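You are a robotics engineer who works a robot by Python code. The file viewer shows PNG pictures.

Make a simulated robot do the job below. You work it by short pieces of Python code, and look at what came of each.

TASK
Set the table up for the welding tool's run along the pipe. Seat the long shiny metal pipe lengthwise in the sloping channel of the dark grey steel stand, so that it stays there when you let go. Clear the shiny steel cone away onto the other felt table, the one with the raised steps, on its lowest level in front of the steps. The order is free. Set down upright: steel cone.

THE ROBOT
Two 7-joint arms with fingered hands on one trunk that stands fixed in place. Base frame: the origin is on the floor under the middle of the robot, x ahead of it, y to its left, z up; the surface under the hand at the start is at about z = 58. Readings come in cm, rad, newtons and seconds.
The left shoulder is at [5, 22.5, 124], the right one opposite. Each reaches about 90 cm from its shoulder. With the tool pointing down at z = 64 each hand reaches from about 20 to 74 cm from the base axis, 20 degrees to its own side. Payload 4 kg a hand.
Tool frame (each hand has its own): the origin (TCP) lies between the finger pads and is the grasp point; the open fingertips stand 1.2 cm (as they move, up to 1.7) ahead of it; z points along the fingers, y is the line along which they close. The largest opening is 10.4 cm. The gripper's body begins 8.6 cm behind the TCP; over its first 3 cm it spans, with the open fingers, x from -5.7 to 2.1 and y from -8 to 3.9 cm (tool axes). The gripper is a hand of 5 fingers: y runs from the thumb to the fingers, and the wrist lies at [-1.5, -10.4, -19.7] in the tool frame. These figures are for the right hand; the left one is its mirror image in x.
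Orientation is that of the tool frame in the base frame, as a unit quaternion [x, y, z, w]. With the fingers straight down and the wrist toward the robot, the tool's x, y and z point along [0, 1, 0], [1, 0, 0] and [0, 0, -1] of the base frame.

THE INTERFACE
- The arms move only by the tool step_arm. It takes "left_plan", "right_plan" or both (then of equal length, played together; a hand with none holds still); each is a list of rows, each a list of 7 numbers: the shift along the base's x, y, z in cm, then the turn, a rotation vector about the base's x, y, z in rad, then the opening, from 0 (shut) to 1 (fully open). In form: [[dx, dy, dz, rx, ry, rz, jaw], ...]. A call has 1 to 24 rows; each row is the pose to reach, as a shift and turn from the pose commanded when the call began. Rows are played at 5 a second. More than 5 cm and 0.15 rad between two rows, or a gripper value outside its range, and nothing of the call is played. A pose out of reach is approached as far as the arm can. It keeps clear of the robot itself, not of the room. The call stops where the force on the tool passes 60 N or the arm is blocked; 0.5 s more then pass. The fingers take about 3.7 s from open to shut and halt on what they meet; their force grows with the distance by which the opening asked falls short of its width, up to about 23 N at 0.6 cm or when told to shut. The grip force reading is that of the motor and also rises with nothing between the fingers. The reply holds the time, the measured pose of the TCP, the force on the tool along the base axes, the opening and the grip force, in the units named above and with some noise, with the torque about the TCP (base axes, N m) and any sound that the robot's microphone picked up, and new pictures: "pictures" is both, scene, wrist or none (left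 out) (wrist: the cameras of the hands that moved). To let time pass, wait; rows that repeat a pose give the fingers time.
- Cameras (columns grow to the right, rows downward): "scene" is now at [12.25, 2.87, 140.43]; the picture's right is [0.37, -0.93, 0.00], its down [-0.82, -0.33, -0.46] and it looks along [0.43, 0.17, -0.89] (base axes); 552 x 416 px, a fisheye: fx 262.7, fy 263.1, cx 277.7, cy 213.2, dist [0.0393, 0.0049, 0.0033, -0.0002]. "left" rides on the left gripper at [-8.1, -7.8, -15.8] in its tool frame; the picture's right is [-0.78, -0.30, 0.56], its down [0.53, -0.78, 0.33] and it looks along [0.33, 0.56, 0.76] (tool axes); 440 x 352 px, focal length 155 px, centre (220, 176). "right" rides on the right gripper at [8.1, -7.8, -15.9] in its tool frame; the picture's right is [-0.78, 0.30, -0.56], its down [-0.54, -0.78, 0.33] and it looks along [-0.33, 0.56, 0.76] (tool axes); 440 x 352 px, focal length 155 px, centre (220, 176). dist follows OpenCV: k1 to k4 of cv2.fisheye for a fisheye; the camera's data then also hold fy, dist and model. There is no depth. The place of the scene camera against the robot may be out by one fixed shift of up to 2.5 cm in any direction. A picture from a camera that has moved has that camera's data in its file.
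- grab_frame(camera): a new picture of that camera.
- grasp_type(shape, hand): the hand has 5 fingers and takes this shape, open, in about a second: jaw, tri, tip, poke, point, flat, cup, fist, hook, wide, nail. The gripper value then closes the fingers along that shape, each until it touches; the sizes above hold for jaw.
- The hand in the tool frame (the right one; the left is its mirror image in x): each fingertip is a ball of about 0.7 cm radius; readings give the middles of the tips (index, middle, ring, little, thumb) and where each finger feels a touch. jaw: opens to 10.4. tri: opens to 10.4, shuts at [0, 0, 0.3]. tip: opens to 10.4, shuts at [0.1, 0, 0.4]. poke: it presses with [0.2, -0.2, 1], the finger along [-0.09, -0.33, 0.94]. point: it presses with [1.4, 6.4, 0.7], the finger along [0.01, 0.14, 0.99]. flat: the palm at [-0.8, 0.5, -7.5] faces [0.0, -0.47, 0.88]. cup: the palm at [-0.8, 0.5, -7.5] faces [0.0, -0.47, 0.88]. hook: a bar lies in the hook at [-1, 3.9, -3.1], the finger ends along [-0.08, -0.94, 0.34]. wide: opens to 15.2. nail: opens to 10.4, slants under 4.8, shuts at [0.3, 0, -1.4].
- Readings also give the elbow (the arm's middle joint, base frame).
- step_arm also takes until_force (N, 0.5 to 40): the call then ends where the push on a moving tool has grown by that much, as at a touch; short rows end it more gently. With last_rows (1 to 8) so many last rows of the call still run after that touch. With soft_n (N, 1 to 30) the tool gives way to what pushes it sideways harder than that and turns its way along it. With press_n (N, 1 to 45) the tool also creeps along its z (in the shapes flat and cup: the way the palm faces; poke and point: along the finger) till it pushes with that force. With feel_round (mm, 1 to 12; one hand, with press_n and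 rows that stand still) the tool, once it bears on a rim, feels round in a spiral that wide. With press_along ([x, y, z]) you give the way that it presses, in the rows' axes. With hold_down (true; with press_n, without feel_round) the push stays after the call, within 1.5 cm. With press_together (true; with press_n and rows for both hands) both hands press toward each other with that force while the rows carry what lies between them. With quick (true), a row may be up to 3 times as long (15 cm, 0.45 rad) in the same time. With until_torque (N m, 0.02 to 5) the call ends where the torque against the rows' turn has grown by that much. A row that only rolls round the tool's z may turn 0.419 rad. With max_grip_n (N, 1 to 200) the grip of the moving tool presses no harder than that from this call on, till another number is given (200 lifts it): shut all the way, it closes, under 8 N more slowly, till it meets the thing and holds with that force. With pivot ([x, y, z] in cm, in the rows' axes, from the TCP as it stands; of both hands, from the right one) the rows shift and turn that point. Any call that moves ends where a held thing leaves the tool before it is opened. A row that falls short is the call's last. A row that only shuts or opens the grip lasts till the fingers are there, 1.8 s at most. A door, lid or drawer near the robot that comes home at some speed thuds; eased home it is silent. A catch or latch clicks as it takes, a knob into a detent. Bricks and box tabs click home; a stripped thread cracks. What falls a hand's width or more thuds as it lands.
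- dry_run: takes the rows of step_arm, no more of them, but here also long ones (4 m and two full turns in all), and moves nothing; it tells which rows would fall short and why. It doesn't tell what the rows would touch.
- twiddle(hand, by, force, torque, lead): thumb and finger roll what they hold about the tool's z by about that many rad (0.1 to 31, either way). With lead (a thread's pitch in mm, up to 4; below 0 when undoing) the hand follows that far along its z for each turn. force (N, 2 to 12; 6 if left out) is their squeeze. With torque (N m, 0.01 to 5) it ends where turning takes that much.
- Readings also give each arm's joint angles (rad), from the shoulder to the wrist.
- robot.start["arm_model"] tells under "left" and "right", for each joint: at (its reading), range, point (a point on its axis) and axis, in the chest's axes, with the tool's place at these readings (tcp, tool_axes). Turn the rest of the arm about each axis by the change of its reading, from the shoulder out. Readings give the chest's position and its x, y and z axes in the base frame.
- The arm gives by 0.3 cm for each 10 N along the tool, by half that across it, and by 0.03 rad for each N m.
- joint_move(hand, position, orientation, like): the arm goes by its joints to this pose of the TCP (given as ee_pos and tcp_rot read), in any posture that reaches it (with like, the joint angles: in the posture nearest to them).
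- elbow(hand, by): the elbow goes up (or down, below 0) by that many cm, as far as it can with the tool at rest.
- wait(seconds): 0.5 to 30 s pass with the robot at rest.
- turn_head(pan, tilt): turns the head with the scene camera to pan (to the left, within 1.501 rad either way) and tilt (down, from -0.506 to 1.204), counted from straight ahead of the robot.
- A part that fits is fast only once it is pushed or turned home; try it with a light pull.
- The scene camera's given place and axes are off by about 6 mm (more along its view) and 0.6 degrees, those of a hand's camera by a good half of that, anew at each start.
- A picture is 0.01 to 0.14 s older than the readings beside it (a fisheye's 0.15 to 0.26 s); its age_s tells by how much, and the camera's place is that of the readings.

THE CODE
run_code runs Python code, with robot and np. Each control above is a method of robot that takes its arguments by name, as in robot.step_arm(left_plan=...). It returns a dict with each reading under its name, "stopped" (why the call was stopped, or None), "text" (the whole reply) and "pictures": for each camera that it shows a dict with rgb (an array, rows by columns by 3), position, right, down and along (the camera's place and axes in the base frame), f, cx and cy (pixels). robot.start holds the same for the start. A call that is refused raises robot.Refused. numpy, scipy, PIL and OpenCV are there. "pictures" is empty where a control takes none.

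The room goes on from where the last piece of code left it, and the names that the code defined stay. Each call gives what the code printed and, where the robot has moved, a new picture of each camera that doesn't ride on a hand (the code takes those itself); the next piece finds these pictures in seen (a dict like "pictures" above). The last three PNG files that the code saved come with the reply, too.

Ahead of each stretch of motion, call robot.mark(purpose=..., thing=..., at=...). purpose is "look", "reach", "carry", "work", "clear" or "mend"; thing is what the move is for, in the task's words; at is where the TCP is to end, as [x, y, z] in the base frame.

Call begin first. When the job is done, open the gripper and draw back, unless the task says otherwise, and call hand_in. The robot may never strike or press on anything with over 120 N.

Request:
begin()

```text
The code runs in /workdir/runs/start0.
t: 0.0
left_ee_pos: [54.86, 35.54, 89.63]
left_tcp_rot: [0.641, 0.768, 0.0, 0.0]
left_wrist_force: [-0.4, -0.1, -0.5]
left_ft_torque: [0.0, 0.01, 0.03]
left_grip_width: 10.37
left_finger_force: 0.0
left_shape: jaw
left_fingertips: [[-0.6, 5.84, 0.42], [1.04, 5.91, 0.42], [2.77, 5.98, -0.07], [4.33, 5.67, -1.79], [-0.05, -5.87, 0.23]]
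left_joint angles: [0.29, 0.719, -0.211, 1.864, 0.478, -1.37, 0.527]
left_elbow: [14.56, 45.12, 99.17]
right_ee_pos: [63.66, -18.25, 89.37]
right_tcp_rot: [0.641, 0.768, 0.0, 0.0]
right_wrist_force: [0.3, -0.5, 0.0]
right_ft_torque: [0.01, 0.0, 0.05]
right_grip_width: 10.37
right_finger_force: 0.1
right_shape: jaw
right_fingertips: [[0.54, 5.81, 0.33], [-1.08, 5.84, 0.37], [-2.77, 5.89, -0.01], [-4.29, 5.69, -1.94], [-0.03, -5.86, 0.2]]
right_joint angles: [0.606, 0.368, -0.445, 1.574, 0.422, -1.346, 0.258]
right_elbow: [24.97, -34.54, 97.82]
chest position: [0.02, 0.13, 124.03]
chest axes: [[1.0, 0.0, 0.0], [0.0, 1.0, 0.0], [0.0, 0.0, 1.0]]
head pan, tilt: [0.377, 1.091]
at 0 s; pictures: scene
```

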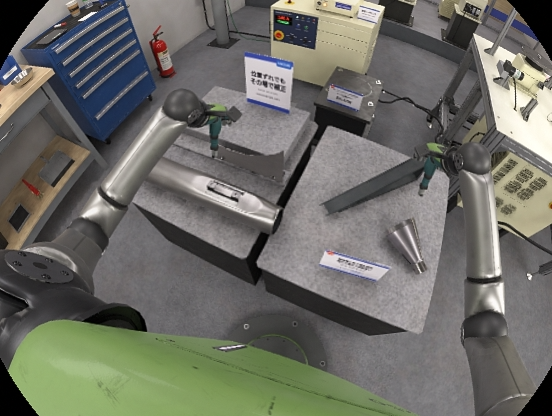

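```python
from PIL import Image
import cv2, json
print(robot.start.keys())
for k,v in robot.start['pictures'].items():
    print(k,{a:(b if a!='rgb' else b.shape) for a,b in v.items()})
print(robot.start['arm_model'])
def save(p,name,s=3,box=None):
    im=Image.fromarray(np.asarray(p['rgb']).astype(np.uint8))
    if box: im=im.crop(box)
    im=im.resize((int(im.width*s),int(im.height*s)),Image.BICUBIC); im.save(name)
S0=robot.start['pictures']['scene']
save(S0,'s0.png',3)
r=robot.grab_frame(camera='left'); L0=r['pictures']['left']; save(L0,'l0.png',3)
r=robot.grab_frame(camera='right'); R0=r['pictures']['right']; save(R0,'r0.png',3)
for p in (L0,R0): print({a:(b if a!='rgb' else b.shape) for a,b in p.items()})
```

```text
dict_keys(['stopped', 'text', 't', 'left_ee_pos', 'left_tcp_rot', 'left_wrist_force', 'left_ft_torque', 'left_grip_width', 'left_finger_force', 'left_shape', 'left_fingertips', 'left_joint angles', 'left_elbow', 'right_ee_pos', 'right_tcp_rot', 'right_wrist_force', 'right_ft_torque', 'right_grip_width', 'right_finger_force', 'right_shape', 'right_fingertips', 'right_joint angles', 'right_elbow', 'chest position', 'chest axes', 'head pan, tilt', 'pictures', 'arm_model'])
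scene {'position': array([ 12.25,   2.87, 140.43]), 'right': array([ 0.3682, -0.9298,  0.    ]), 'down': array([-0.825 , -0.3267, -0.4611]), 'along': array([ 0.4287,  0.1698, -0.8873]), 'f': 262.7, 'cx': 277.7, 'cy': 213.2, 'fy': 263.1, 'dist': array([ 0.0393,  0.0049,  0.0033, -0.0002]), 'model': 'fisheye', 'age_s': 0.192, 'rgb': (416, 552, 3)}
right {'position': array([ 54.56, -11.83, 105.4 ]), 'right': array([ 0.4294, -0.7104,  0.5576]), 'down': array([-0.668 , -0.6654, -0.3332]), 'along': array([ 0.6078, -0.2294, -0.7603]), 'f': 155.2, 'cx': 220.0, 'cy': 176.0, 'age_s': 0.022, 'rgb': (352, 440, 3)}
left {'position': array([ 48.47,  26.16, 105.37]), 'right': array([-0.1523, -0.8167, -0.5566]), 'down': array([-0.86  ,  0.3871, -0.3326]), 'along': array([ 0.4872,  0.4279, -0.7612]), 'f': 155.2, 'cx': 220.0, 'cy': 176.0, 'age_s': 0.042, 'rgb': (352, 440, 3)}
{'left': {'at': [0.29042, 0.7196, -0.21136, 1.86454, 0.47892, -1.36921, 0.52674], 'range': [[-1.15192, 2.96706], [-0.40143, 2.56563], [-2.56563, 2.56563], [0.03491, 2.51327], [-2.86234, 2.86234], [-2.00713, 2.00713], [-3.00197, 3.00197]], 'point': [[5.0, 15.5, 0.0], [5.0, 22.5, 0.0], [7.26, 29.42, -7.57], [14.49, 45.25, -24.92], [24.68, 42.81, -22.52], [44.25, 35.14, -14.67], [47.51, 35.74, -19.06]], 'axis': [[0.0, -1.0, 0.0], [0.9581, 0.0, 0.2864], [-0.2154, -0.6591, 0.7206], [-0.0164, -0.7353, -0.6775], [-0.8722, 0.3418, -0.3499], [-0.2399, -0.9223, -0.3032], [-0.5923, -0.1084, 0.7984]], 'slides': [False, False, False, False, False, False, False], 'tcp': [54.8, 35.55, -34.39], 'tool_axes': [[-0.1793, 0.9838, 0.0006], [0.9838, 0.1793, 0.0004], [0.0002, 0.0006, -1.0]]}, 'right': {'at': [0.60476, 0.36774, -0.44576, 1.57481, 0.42202, -1.3453, 0.25779], 'range': [[-1.15192, 2.96706], [-0.40143, 2.56563], [-2.56563, 2.56563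], [0.03491, 2.51327], [-2.86234, 2.86234], [-2.00713, 2.00713], [-3.00197, 3.00197]], 'point': [[5.0, -15.5, 0.0], [5.0, -22.5, 0.0], [10.57, -26.28, -8.06], [25.23, -34.28, -26.09], [35.05, -30.73, -23.52], [53.63, -21.67, -14.8], [56.89, -21.08, -19.19]], 'axis': [[0.0, -1.0, 0.0], [-0.8226, 0.0, -0.5686], [0.5306, -0.3596, -0.7676], [0.1702, -0.8419, 0.512], [0.8282, 0.4038, 0.3886], [0.374, -0.9147, 0.1534], [0.592, 0.1082, -0.7986]], 'slides': [False, False, False, False, False, False, False], 'tcp': [63.63, -18.32, -34.53], 'tool_axes': [[-0.1796, 0.9837, 0.0001], [0.9837, 0.1796, 0.0], [0.0, 0.0001, -1.0]]}}
{'position': array([ 48.47,  26.16, 105.37]), 'right': array([-0.1523, -0.8167, -0.5566]), 'down': array([-0.86  ,  0.3871, -0.3326]), 'along': array([ 0.4872,  0.4279, -0.7612]), 'f': 155.2, 'cx': 220.0, 'cy': 176.0, 'age_s': 0.042, 'rgb': (352, 440, 3)}
{'position': array([ 54.56, -11.83, 105.4 ]), 'right': array([ 0.4294, -0.7104,  0.5576]), 'down': array([-0.668 , -0.6654, -0.3332]), 'along': array([ 0.6078, -0.2294, -0.7603]), 'f': 155.2, 'cx': 220.0, 'cy': 176.0, 'age_s': 0.022, 'rgb': (352, 440, 3)}
at 0 s; pictures: s0.png, l0.png, r0.png
```

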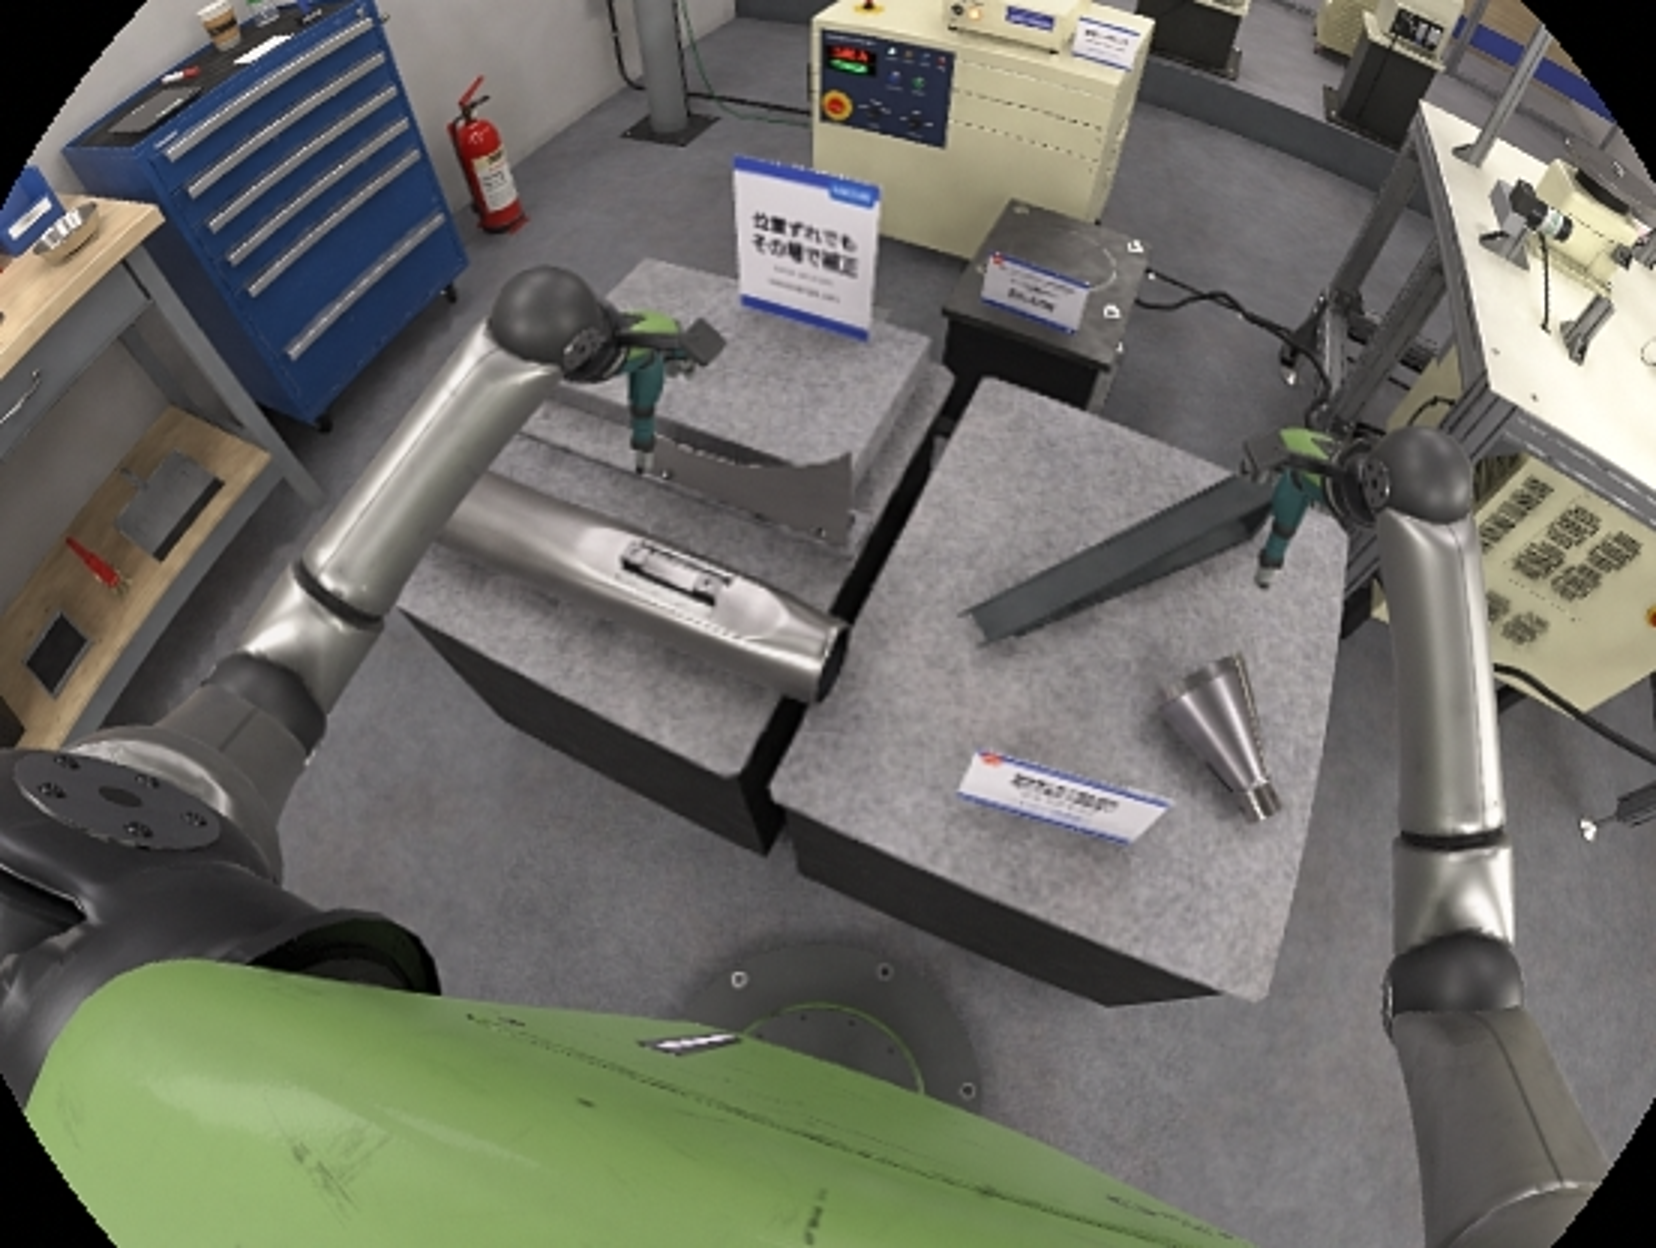

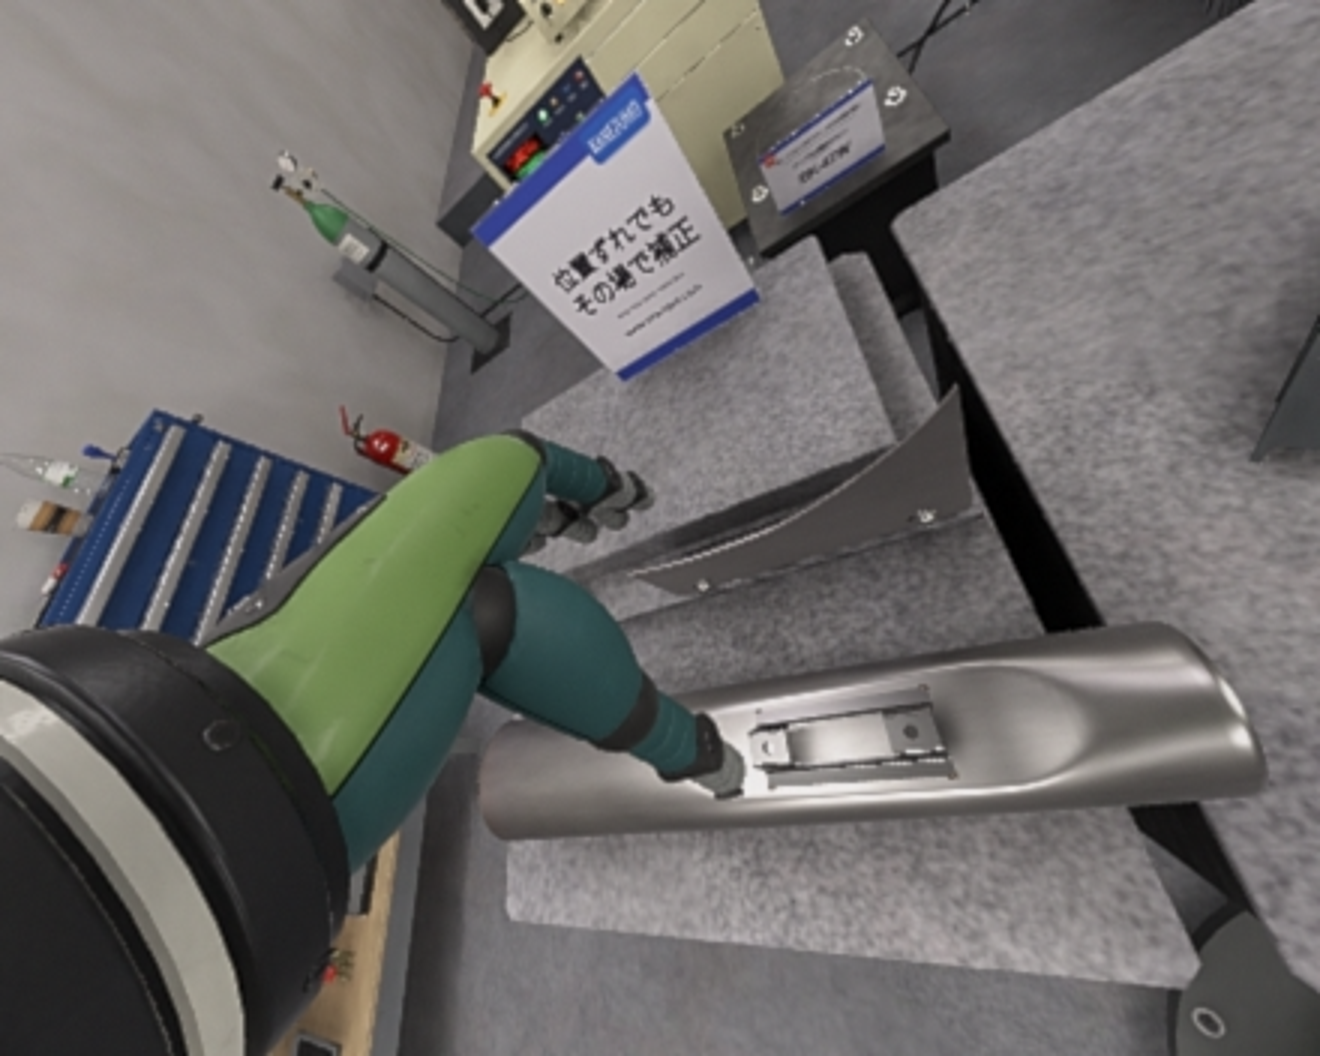

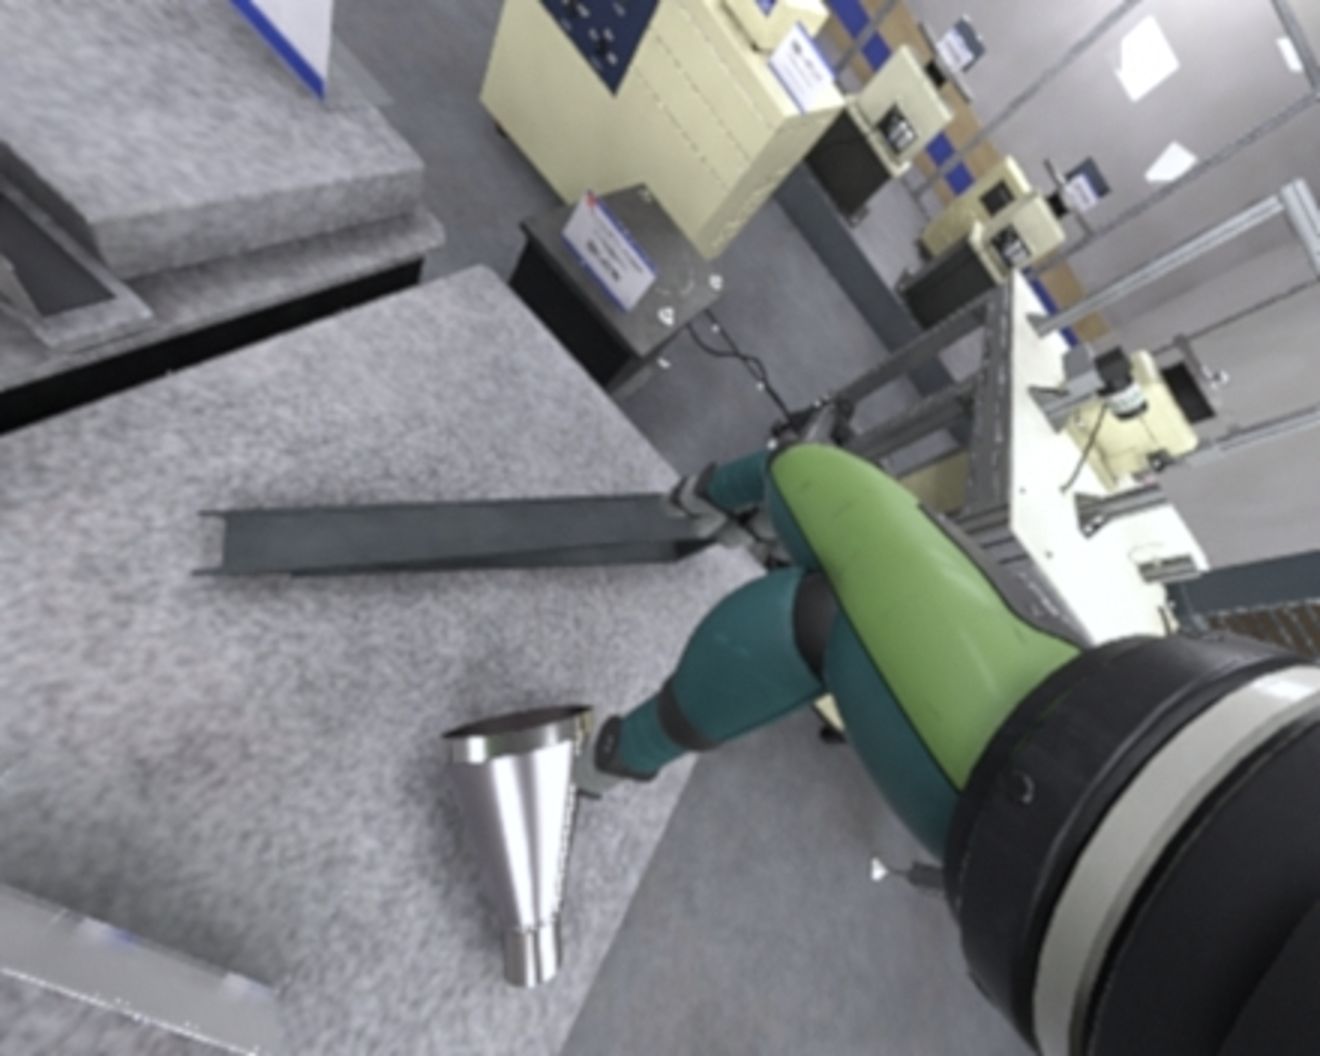

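```python
from scipy.spatial.transform import Rotation as Rot
from scipy.optimize import least_squares
from PIL import ImageDraw
def ray(p,u,v):
    if p.get('model')=='fisheye':
        K=np.array([[p['f'],0,p['cx']],[0,p['fy'],p['cy']],[0,0,1]])
        x=(u-p['cx'])/p['f']; y=(v-p['cy'])/p['fy']; td=np.hypot(x,y); th=td
        k=p['dist']
        for i in range(20):
            th=td/(1+k[0]*th**2+k[1]*th**4+k[2]*th**6+k[3]*th**8)
        d=np.array([x/max(td,1e-9)*np.sin(th),y/max(td,1e-9)*np.sin(th),np.cos(th)])
    else:
        d=np.array([(u-p['cx'])/p['f'],(v-p['cy'])/p['f'],1])
    w=d[0]*np.array(p['right'])+d[1]*np.array(p['down'])+d[2]*np.array(p['along'])
    return np.array(p['position'],float),w/np.linalg.norm(w)
def proj(p,X):
    X=np.atleast_2d(np.array(X,float))-np.array(p['position'])
    x=X@np.array(p['right']);y=X@np.array(p['down']);z=X@np.array(p['along'])
    if p.get('model')=='fisheye':
        r=np.hypot(x,y);th=np.arctan2(r,z);k=p['dist']
        td=th*(1+k[0]*th**2+k[1]*th**4+k[2]*th**6+k[3]*th**8)
        return np.stack([p['cx']+p['f']*td*x/r,p['cy']+p['fy']*td*y/r],1)
    return np.stack([p['cx']+p['f']*x/z,p['cy']+p['f']*y/z],1)
def onz(p,u,v,z):
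    o,d=ray(p,u,v); return o+d*(z-o[2])/d[2]
def tri(*obs):
    A=np.zeros((3,3));b=np.zeros(3);rs=[]
    for p,u,v in obs:
        o,d=ray(p,u,v);M=np.eye(3)-np.outer(d,d);A+=M;b+=M@o;rs.append((o,M))
    X=np.linalg.solve(A,b)
    return X.round(2),[round(float(np.linalg.norm(M@(X-o))),2) for o,M in rs]
def zoom(p,name,box,s=8,pts=None,lines=None,grid=10,gain=1):
    a=np.clip(np.asarray(p['rgb']).astype(float)*gain,0,255).astype(np.uint8)
    im=Image.fromarray(a).crop(box)
    im=im.resize((int(im.width*s),int(im.height*s)),Image.BICUBIC)
    d=ImageDraw.Draw(im)
    f=lambda u,v:((u+0.5-box[0])*s,(v+0.5-box[1])*s)
    if grid:
        for u in range((box[0]//grid+1)*grid,box[2],grid):
            x,_=f(u,0); d.line([x,0,x,8],fill=(255,255,0)); d.text((x+2,8),str(u),fill=(255,255,0))
            for v in range((box[1]//grid+1)*grid,box[3],grid):
                x,y=f(u,v); d.ellipse([x-1,y-1,x+1,y+1],fill=(255,255,0))
        for v in range((box[1]//grid+1)*grid,box[3],grid):
            _,y=f(0,v); d.line([0,y,8,y],fill=(255,255,0)); d.text((10,y-4),str(v),fill=(255,255,0))
    if pts is not None:
        for u,v in proj(p,pts):
            x,y=f(u,v); d.ellipse([x-3,y-3,x+3,y+3],outline=(255,0,0))
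    if lines is not None:
        for l in lines:
            uv=proj(p,l); d.line([f(u,v) for u,v in uv],fill=(255,0,0),width=1)
    im.save(name)
def avg(cam,n=8):
    ps=[robot.grab_frame(camera=cam)['pictures'][cam] for i in range(n)]
    q=dict(ps[-1]); q['rgb']=np.mean([p['rgb'] for p in ps],0)
    for k in ('position','right','down','along'): q[k]=np.mean([p[k] for p in ps],0)
    return q
S0=avg('scene');L0=avg('left');R0=avg('right')
zoom(S0,'a.png',(305,140,445,290),8)
zoom(S0,'b.png',(120,120,300,290),7)
zoom(R0,'c.png',(50,140,270,340),6)
```

```text
at 0 s; pictures: a.png, b.png, c.png
```

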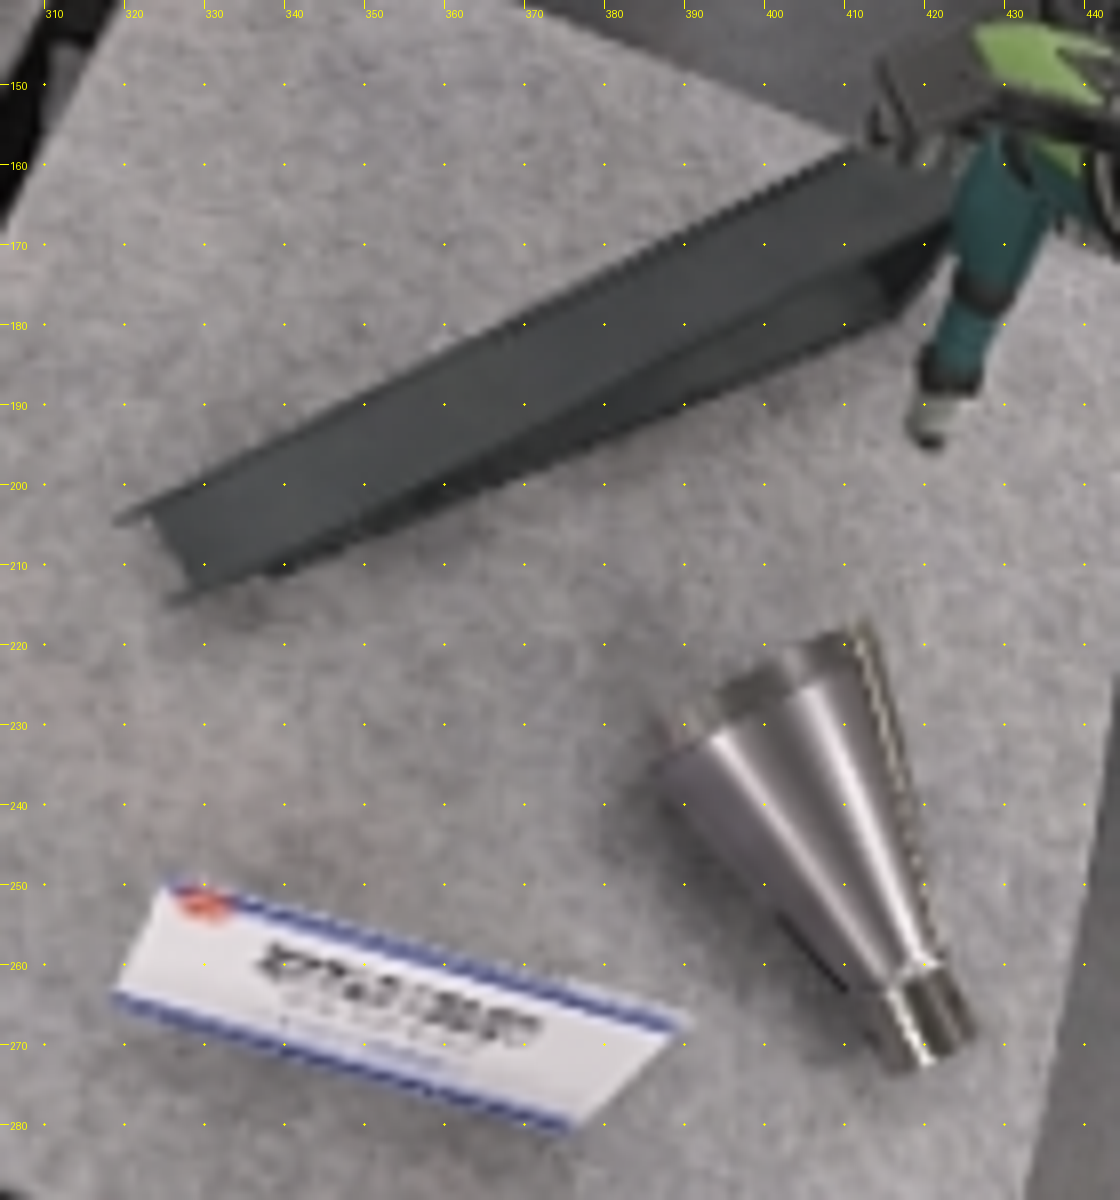

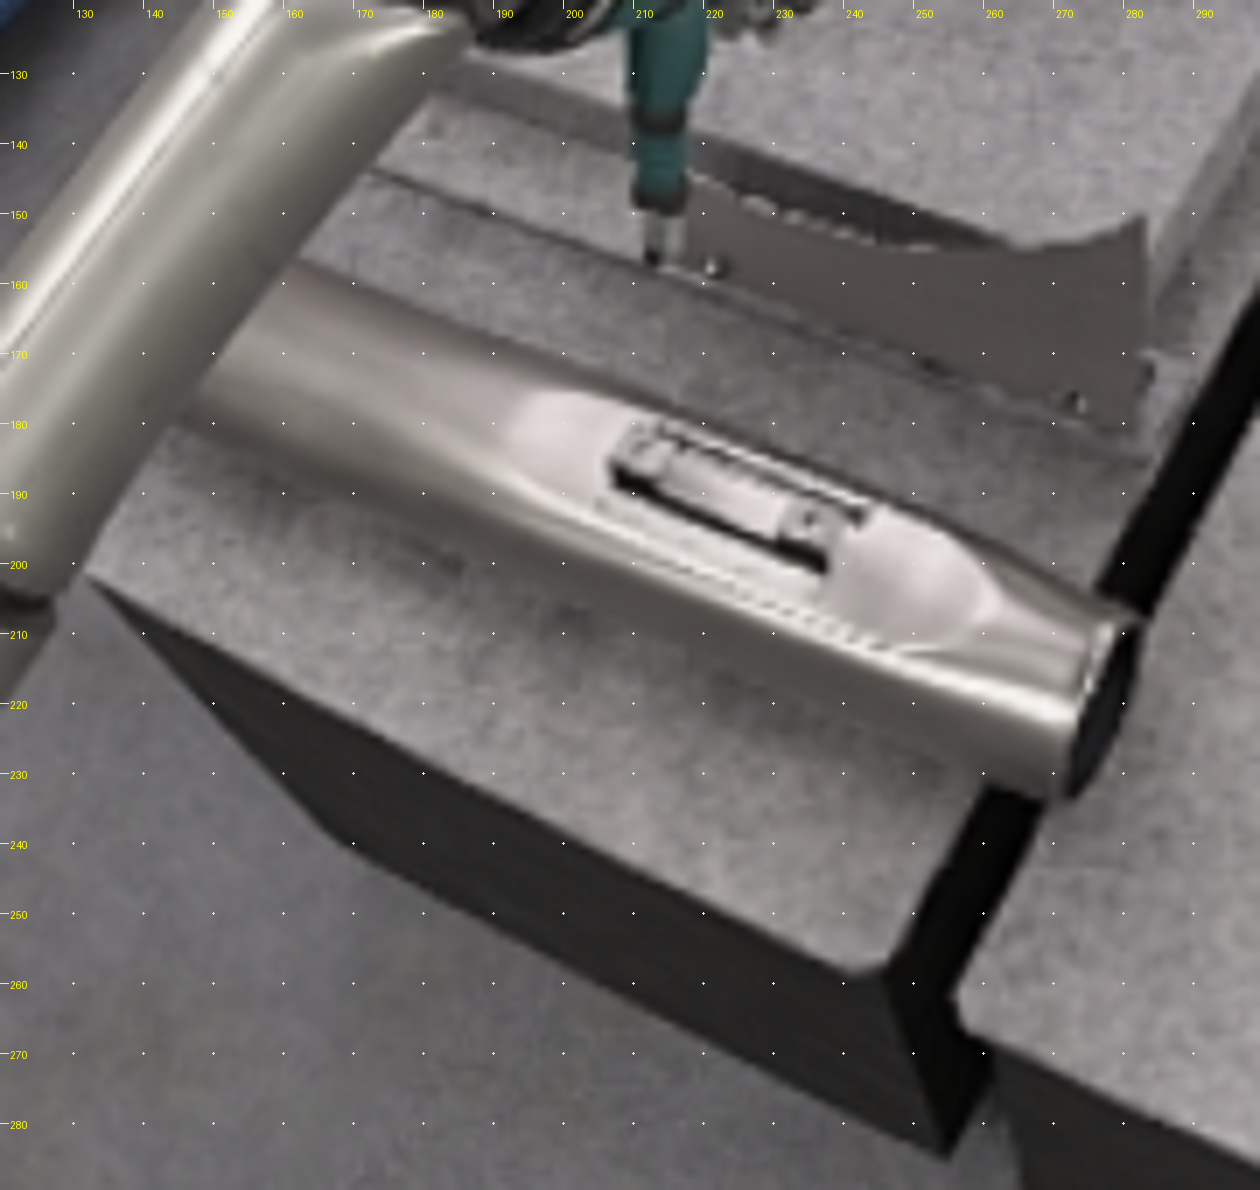

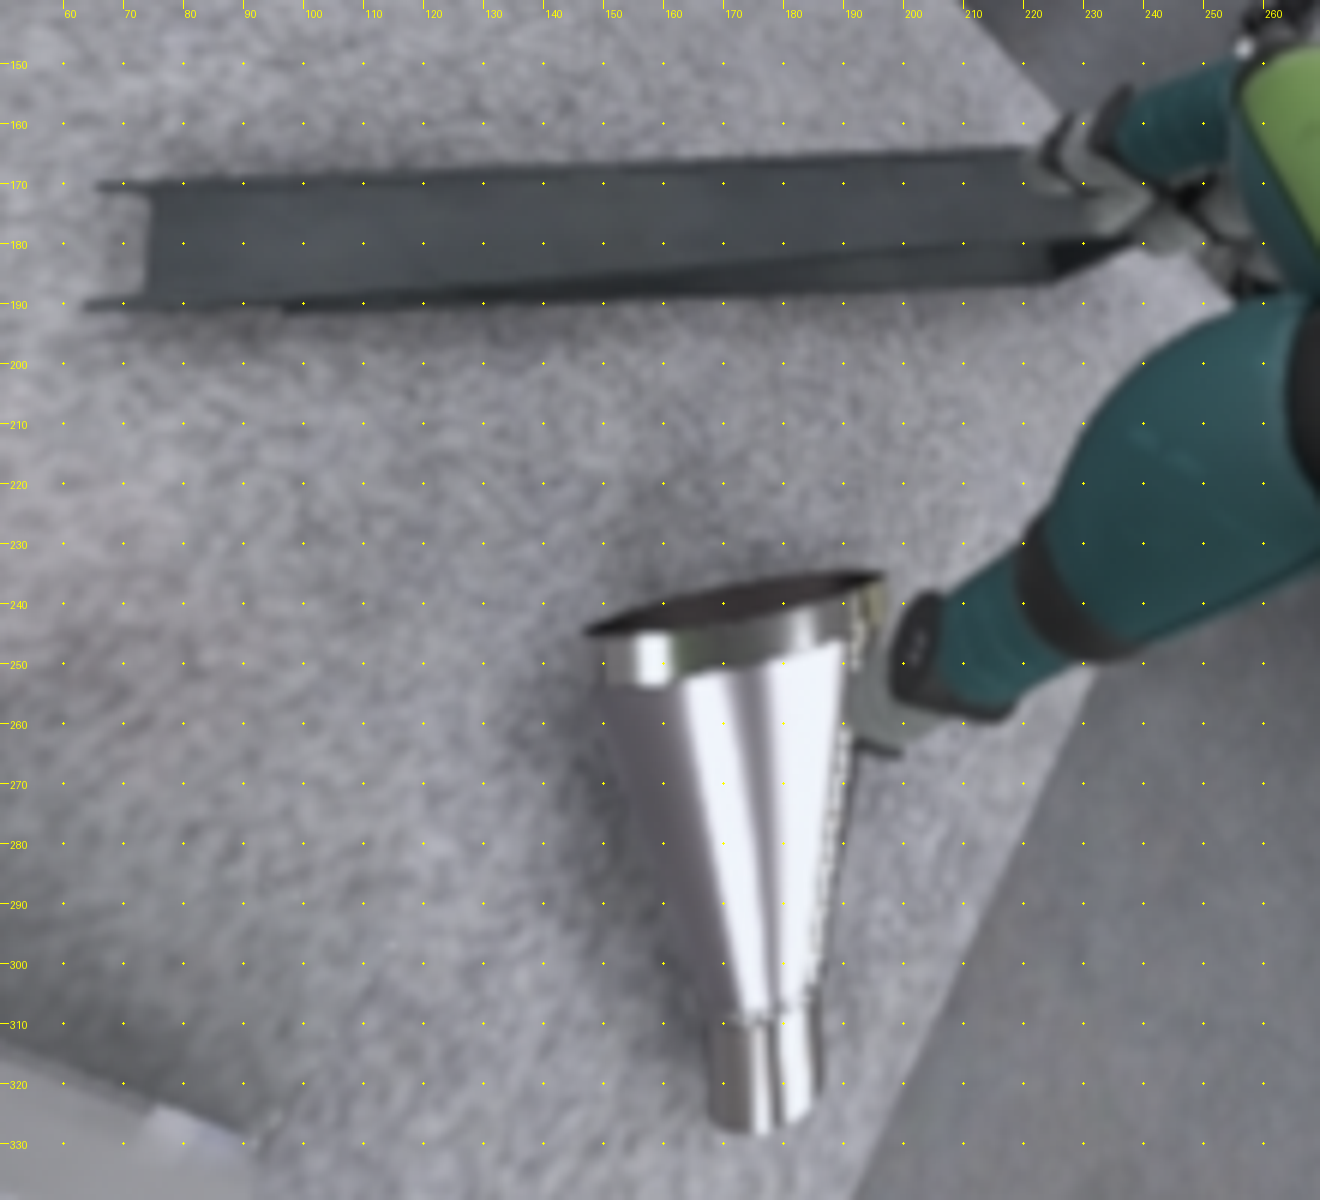

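```python
zoom(L0,'a.png',(150,190,300,320),8)
zoom(L0,'b.png',(280,100,440,340),5)
zoom(R0,'c.png',(0,0,200,160),6)
print(tri((S0,318.5,204.8),(R0,65,170.5)))
print(tri((S0,324.8,215),(R0,63,190.3)))
print(tri((S0,318.5,204.8),(R0,65,170.5),(L0,418,153)))
print(tri((R0,65,170.5),(L0,418,153)))
print('base far',tri((S0,416,179),(R0,225,186.5)))
print('cone tip',tri((S0,421.5,272),(R0,177,326)))
```

```text
(array([61.82,  6.55, 56.72]), [0.46, 0.46])
(array([58.34,  3.1 , 57.09]), [0.37, 0.37])
(array([61.14,  5.57, 59.81]), [1.4, 0.51, 1.07])
(array([61.49,  5.27, 61.13]), [0.06, 0.06])
base far (array([ 97.5 , -33.53,  48.25]), [0.48, 0.48])
cone tip (array([ 48.69, -36.5 ,  59.23]), [0.48, 0.48])
at 0 s; pictures: a.png, b.png, c.png
```

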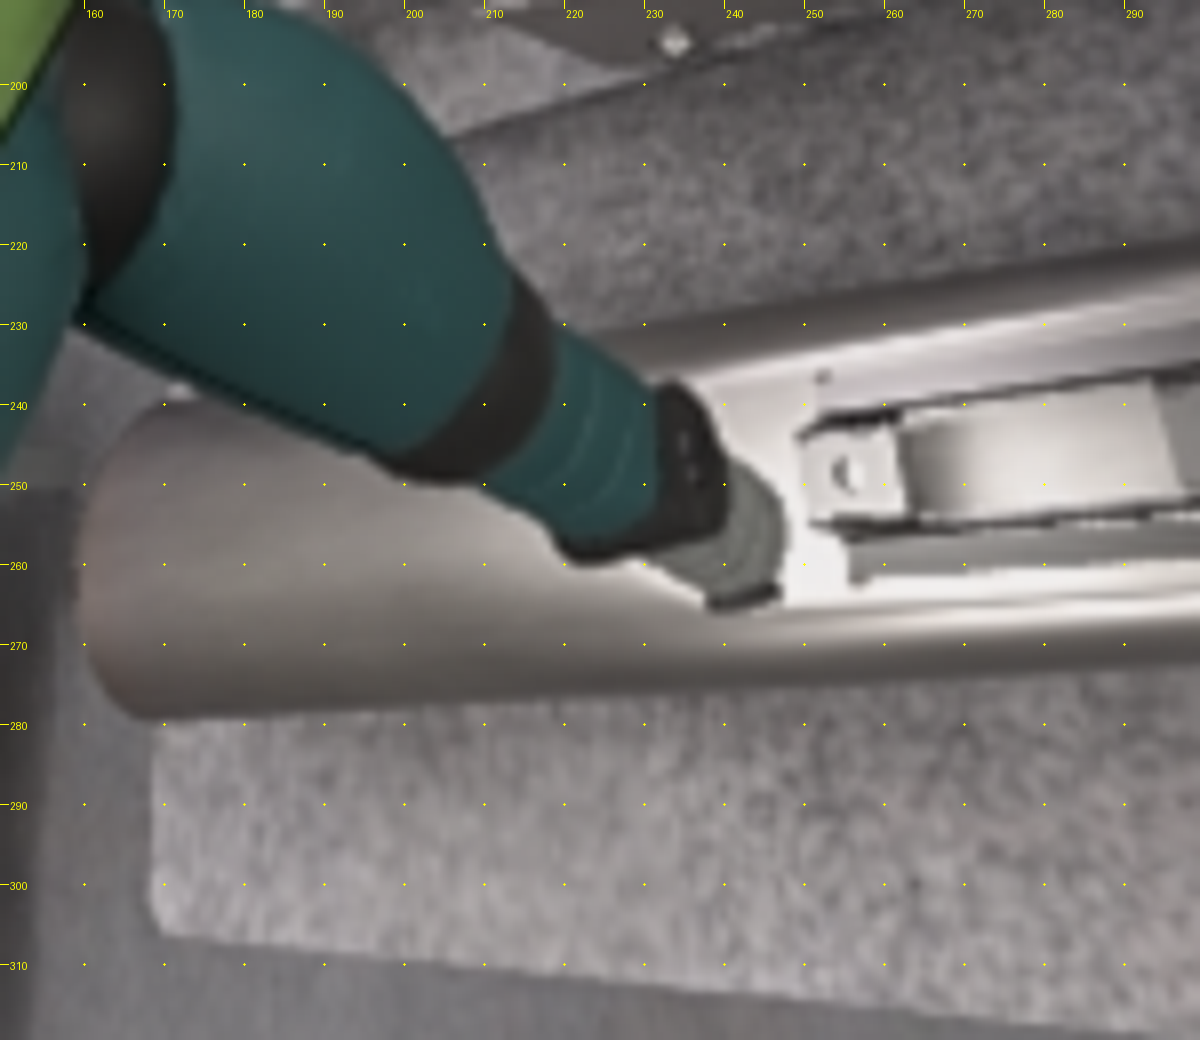

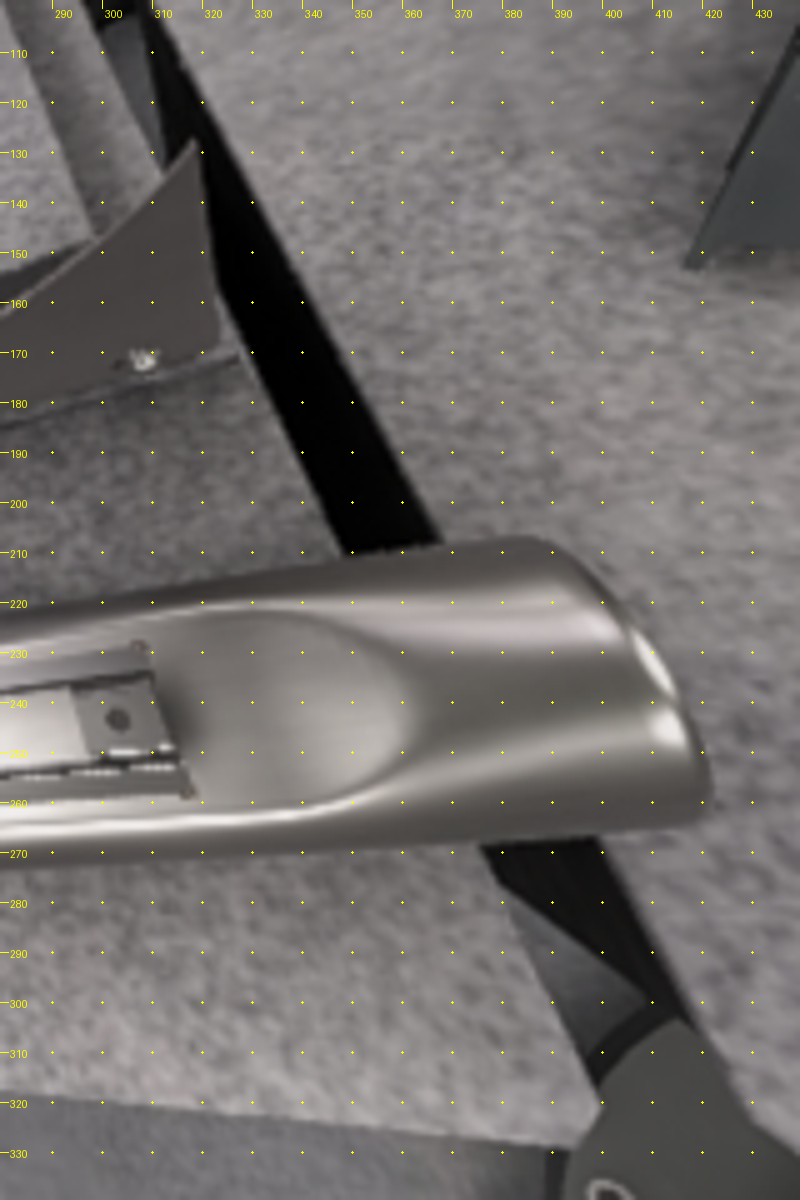

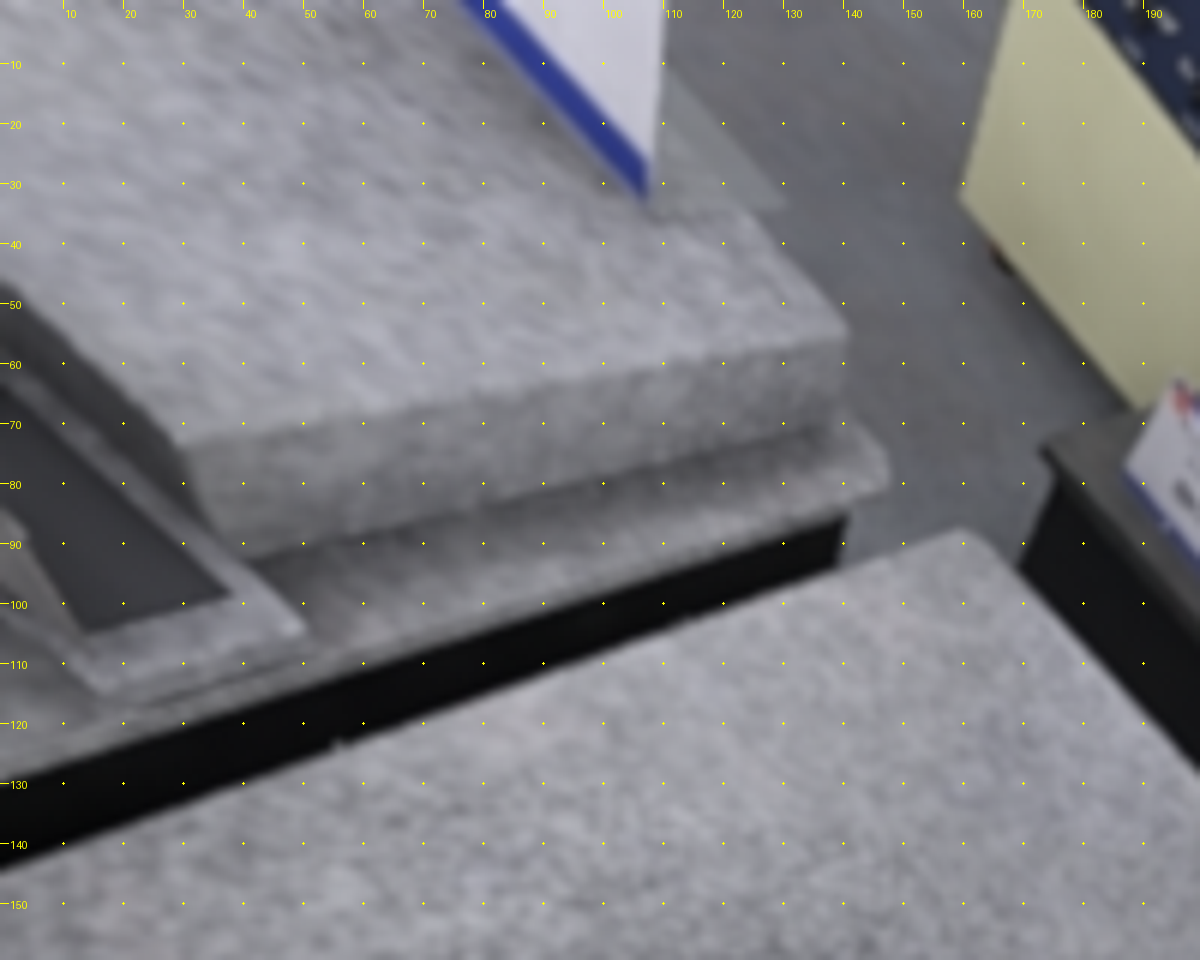

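```python
zoom(S0,'a.png',(235,45,395,165),8)
zoom(L0,'b.png',(150,0,330,135),7)
zoom(R0,'c.png',(140,40,260,140),9)
```

```text
at 0 s; pictures: a.png, b.png, c.png
```

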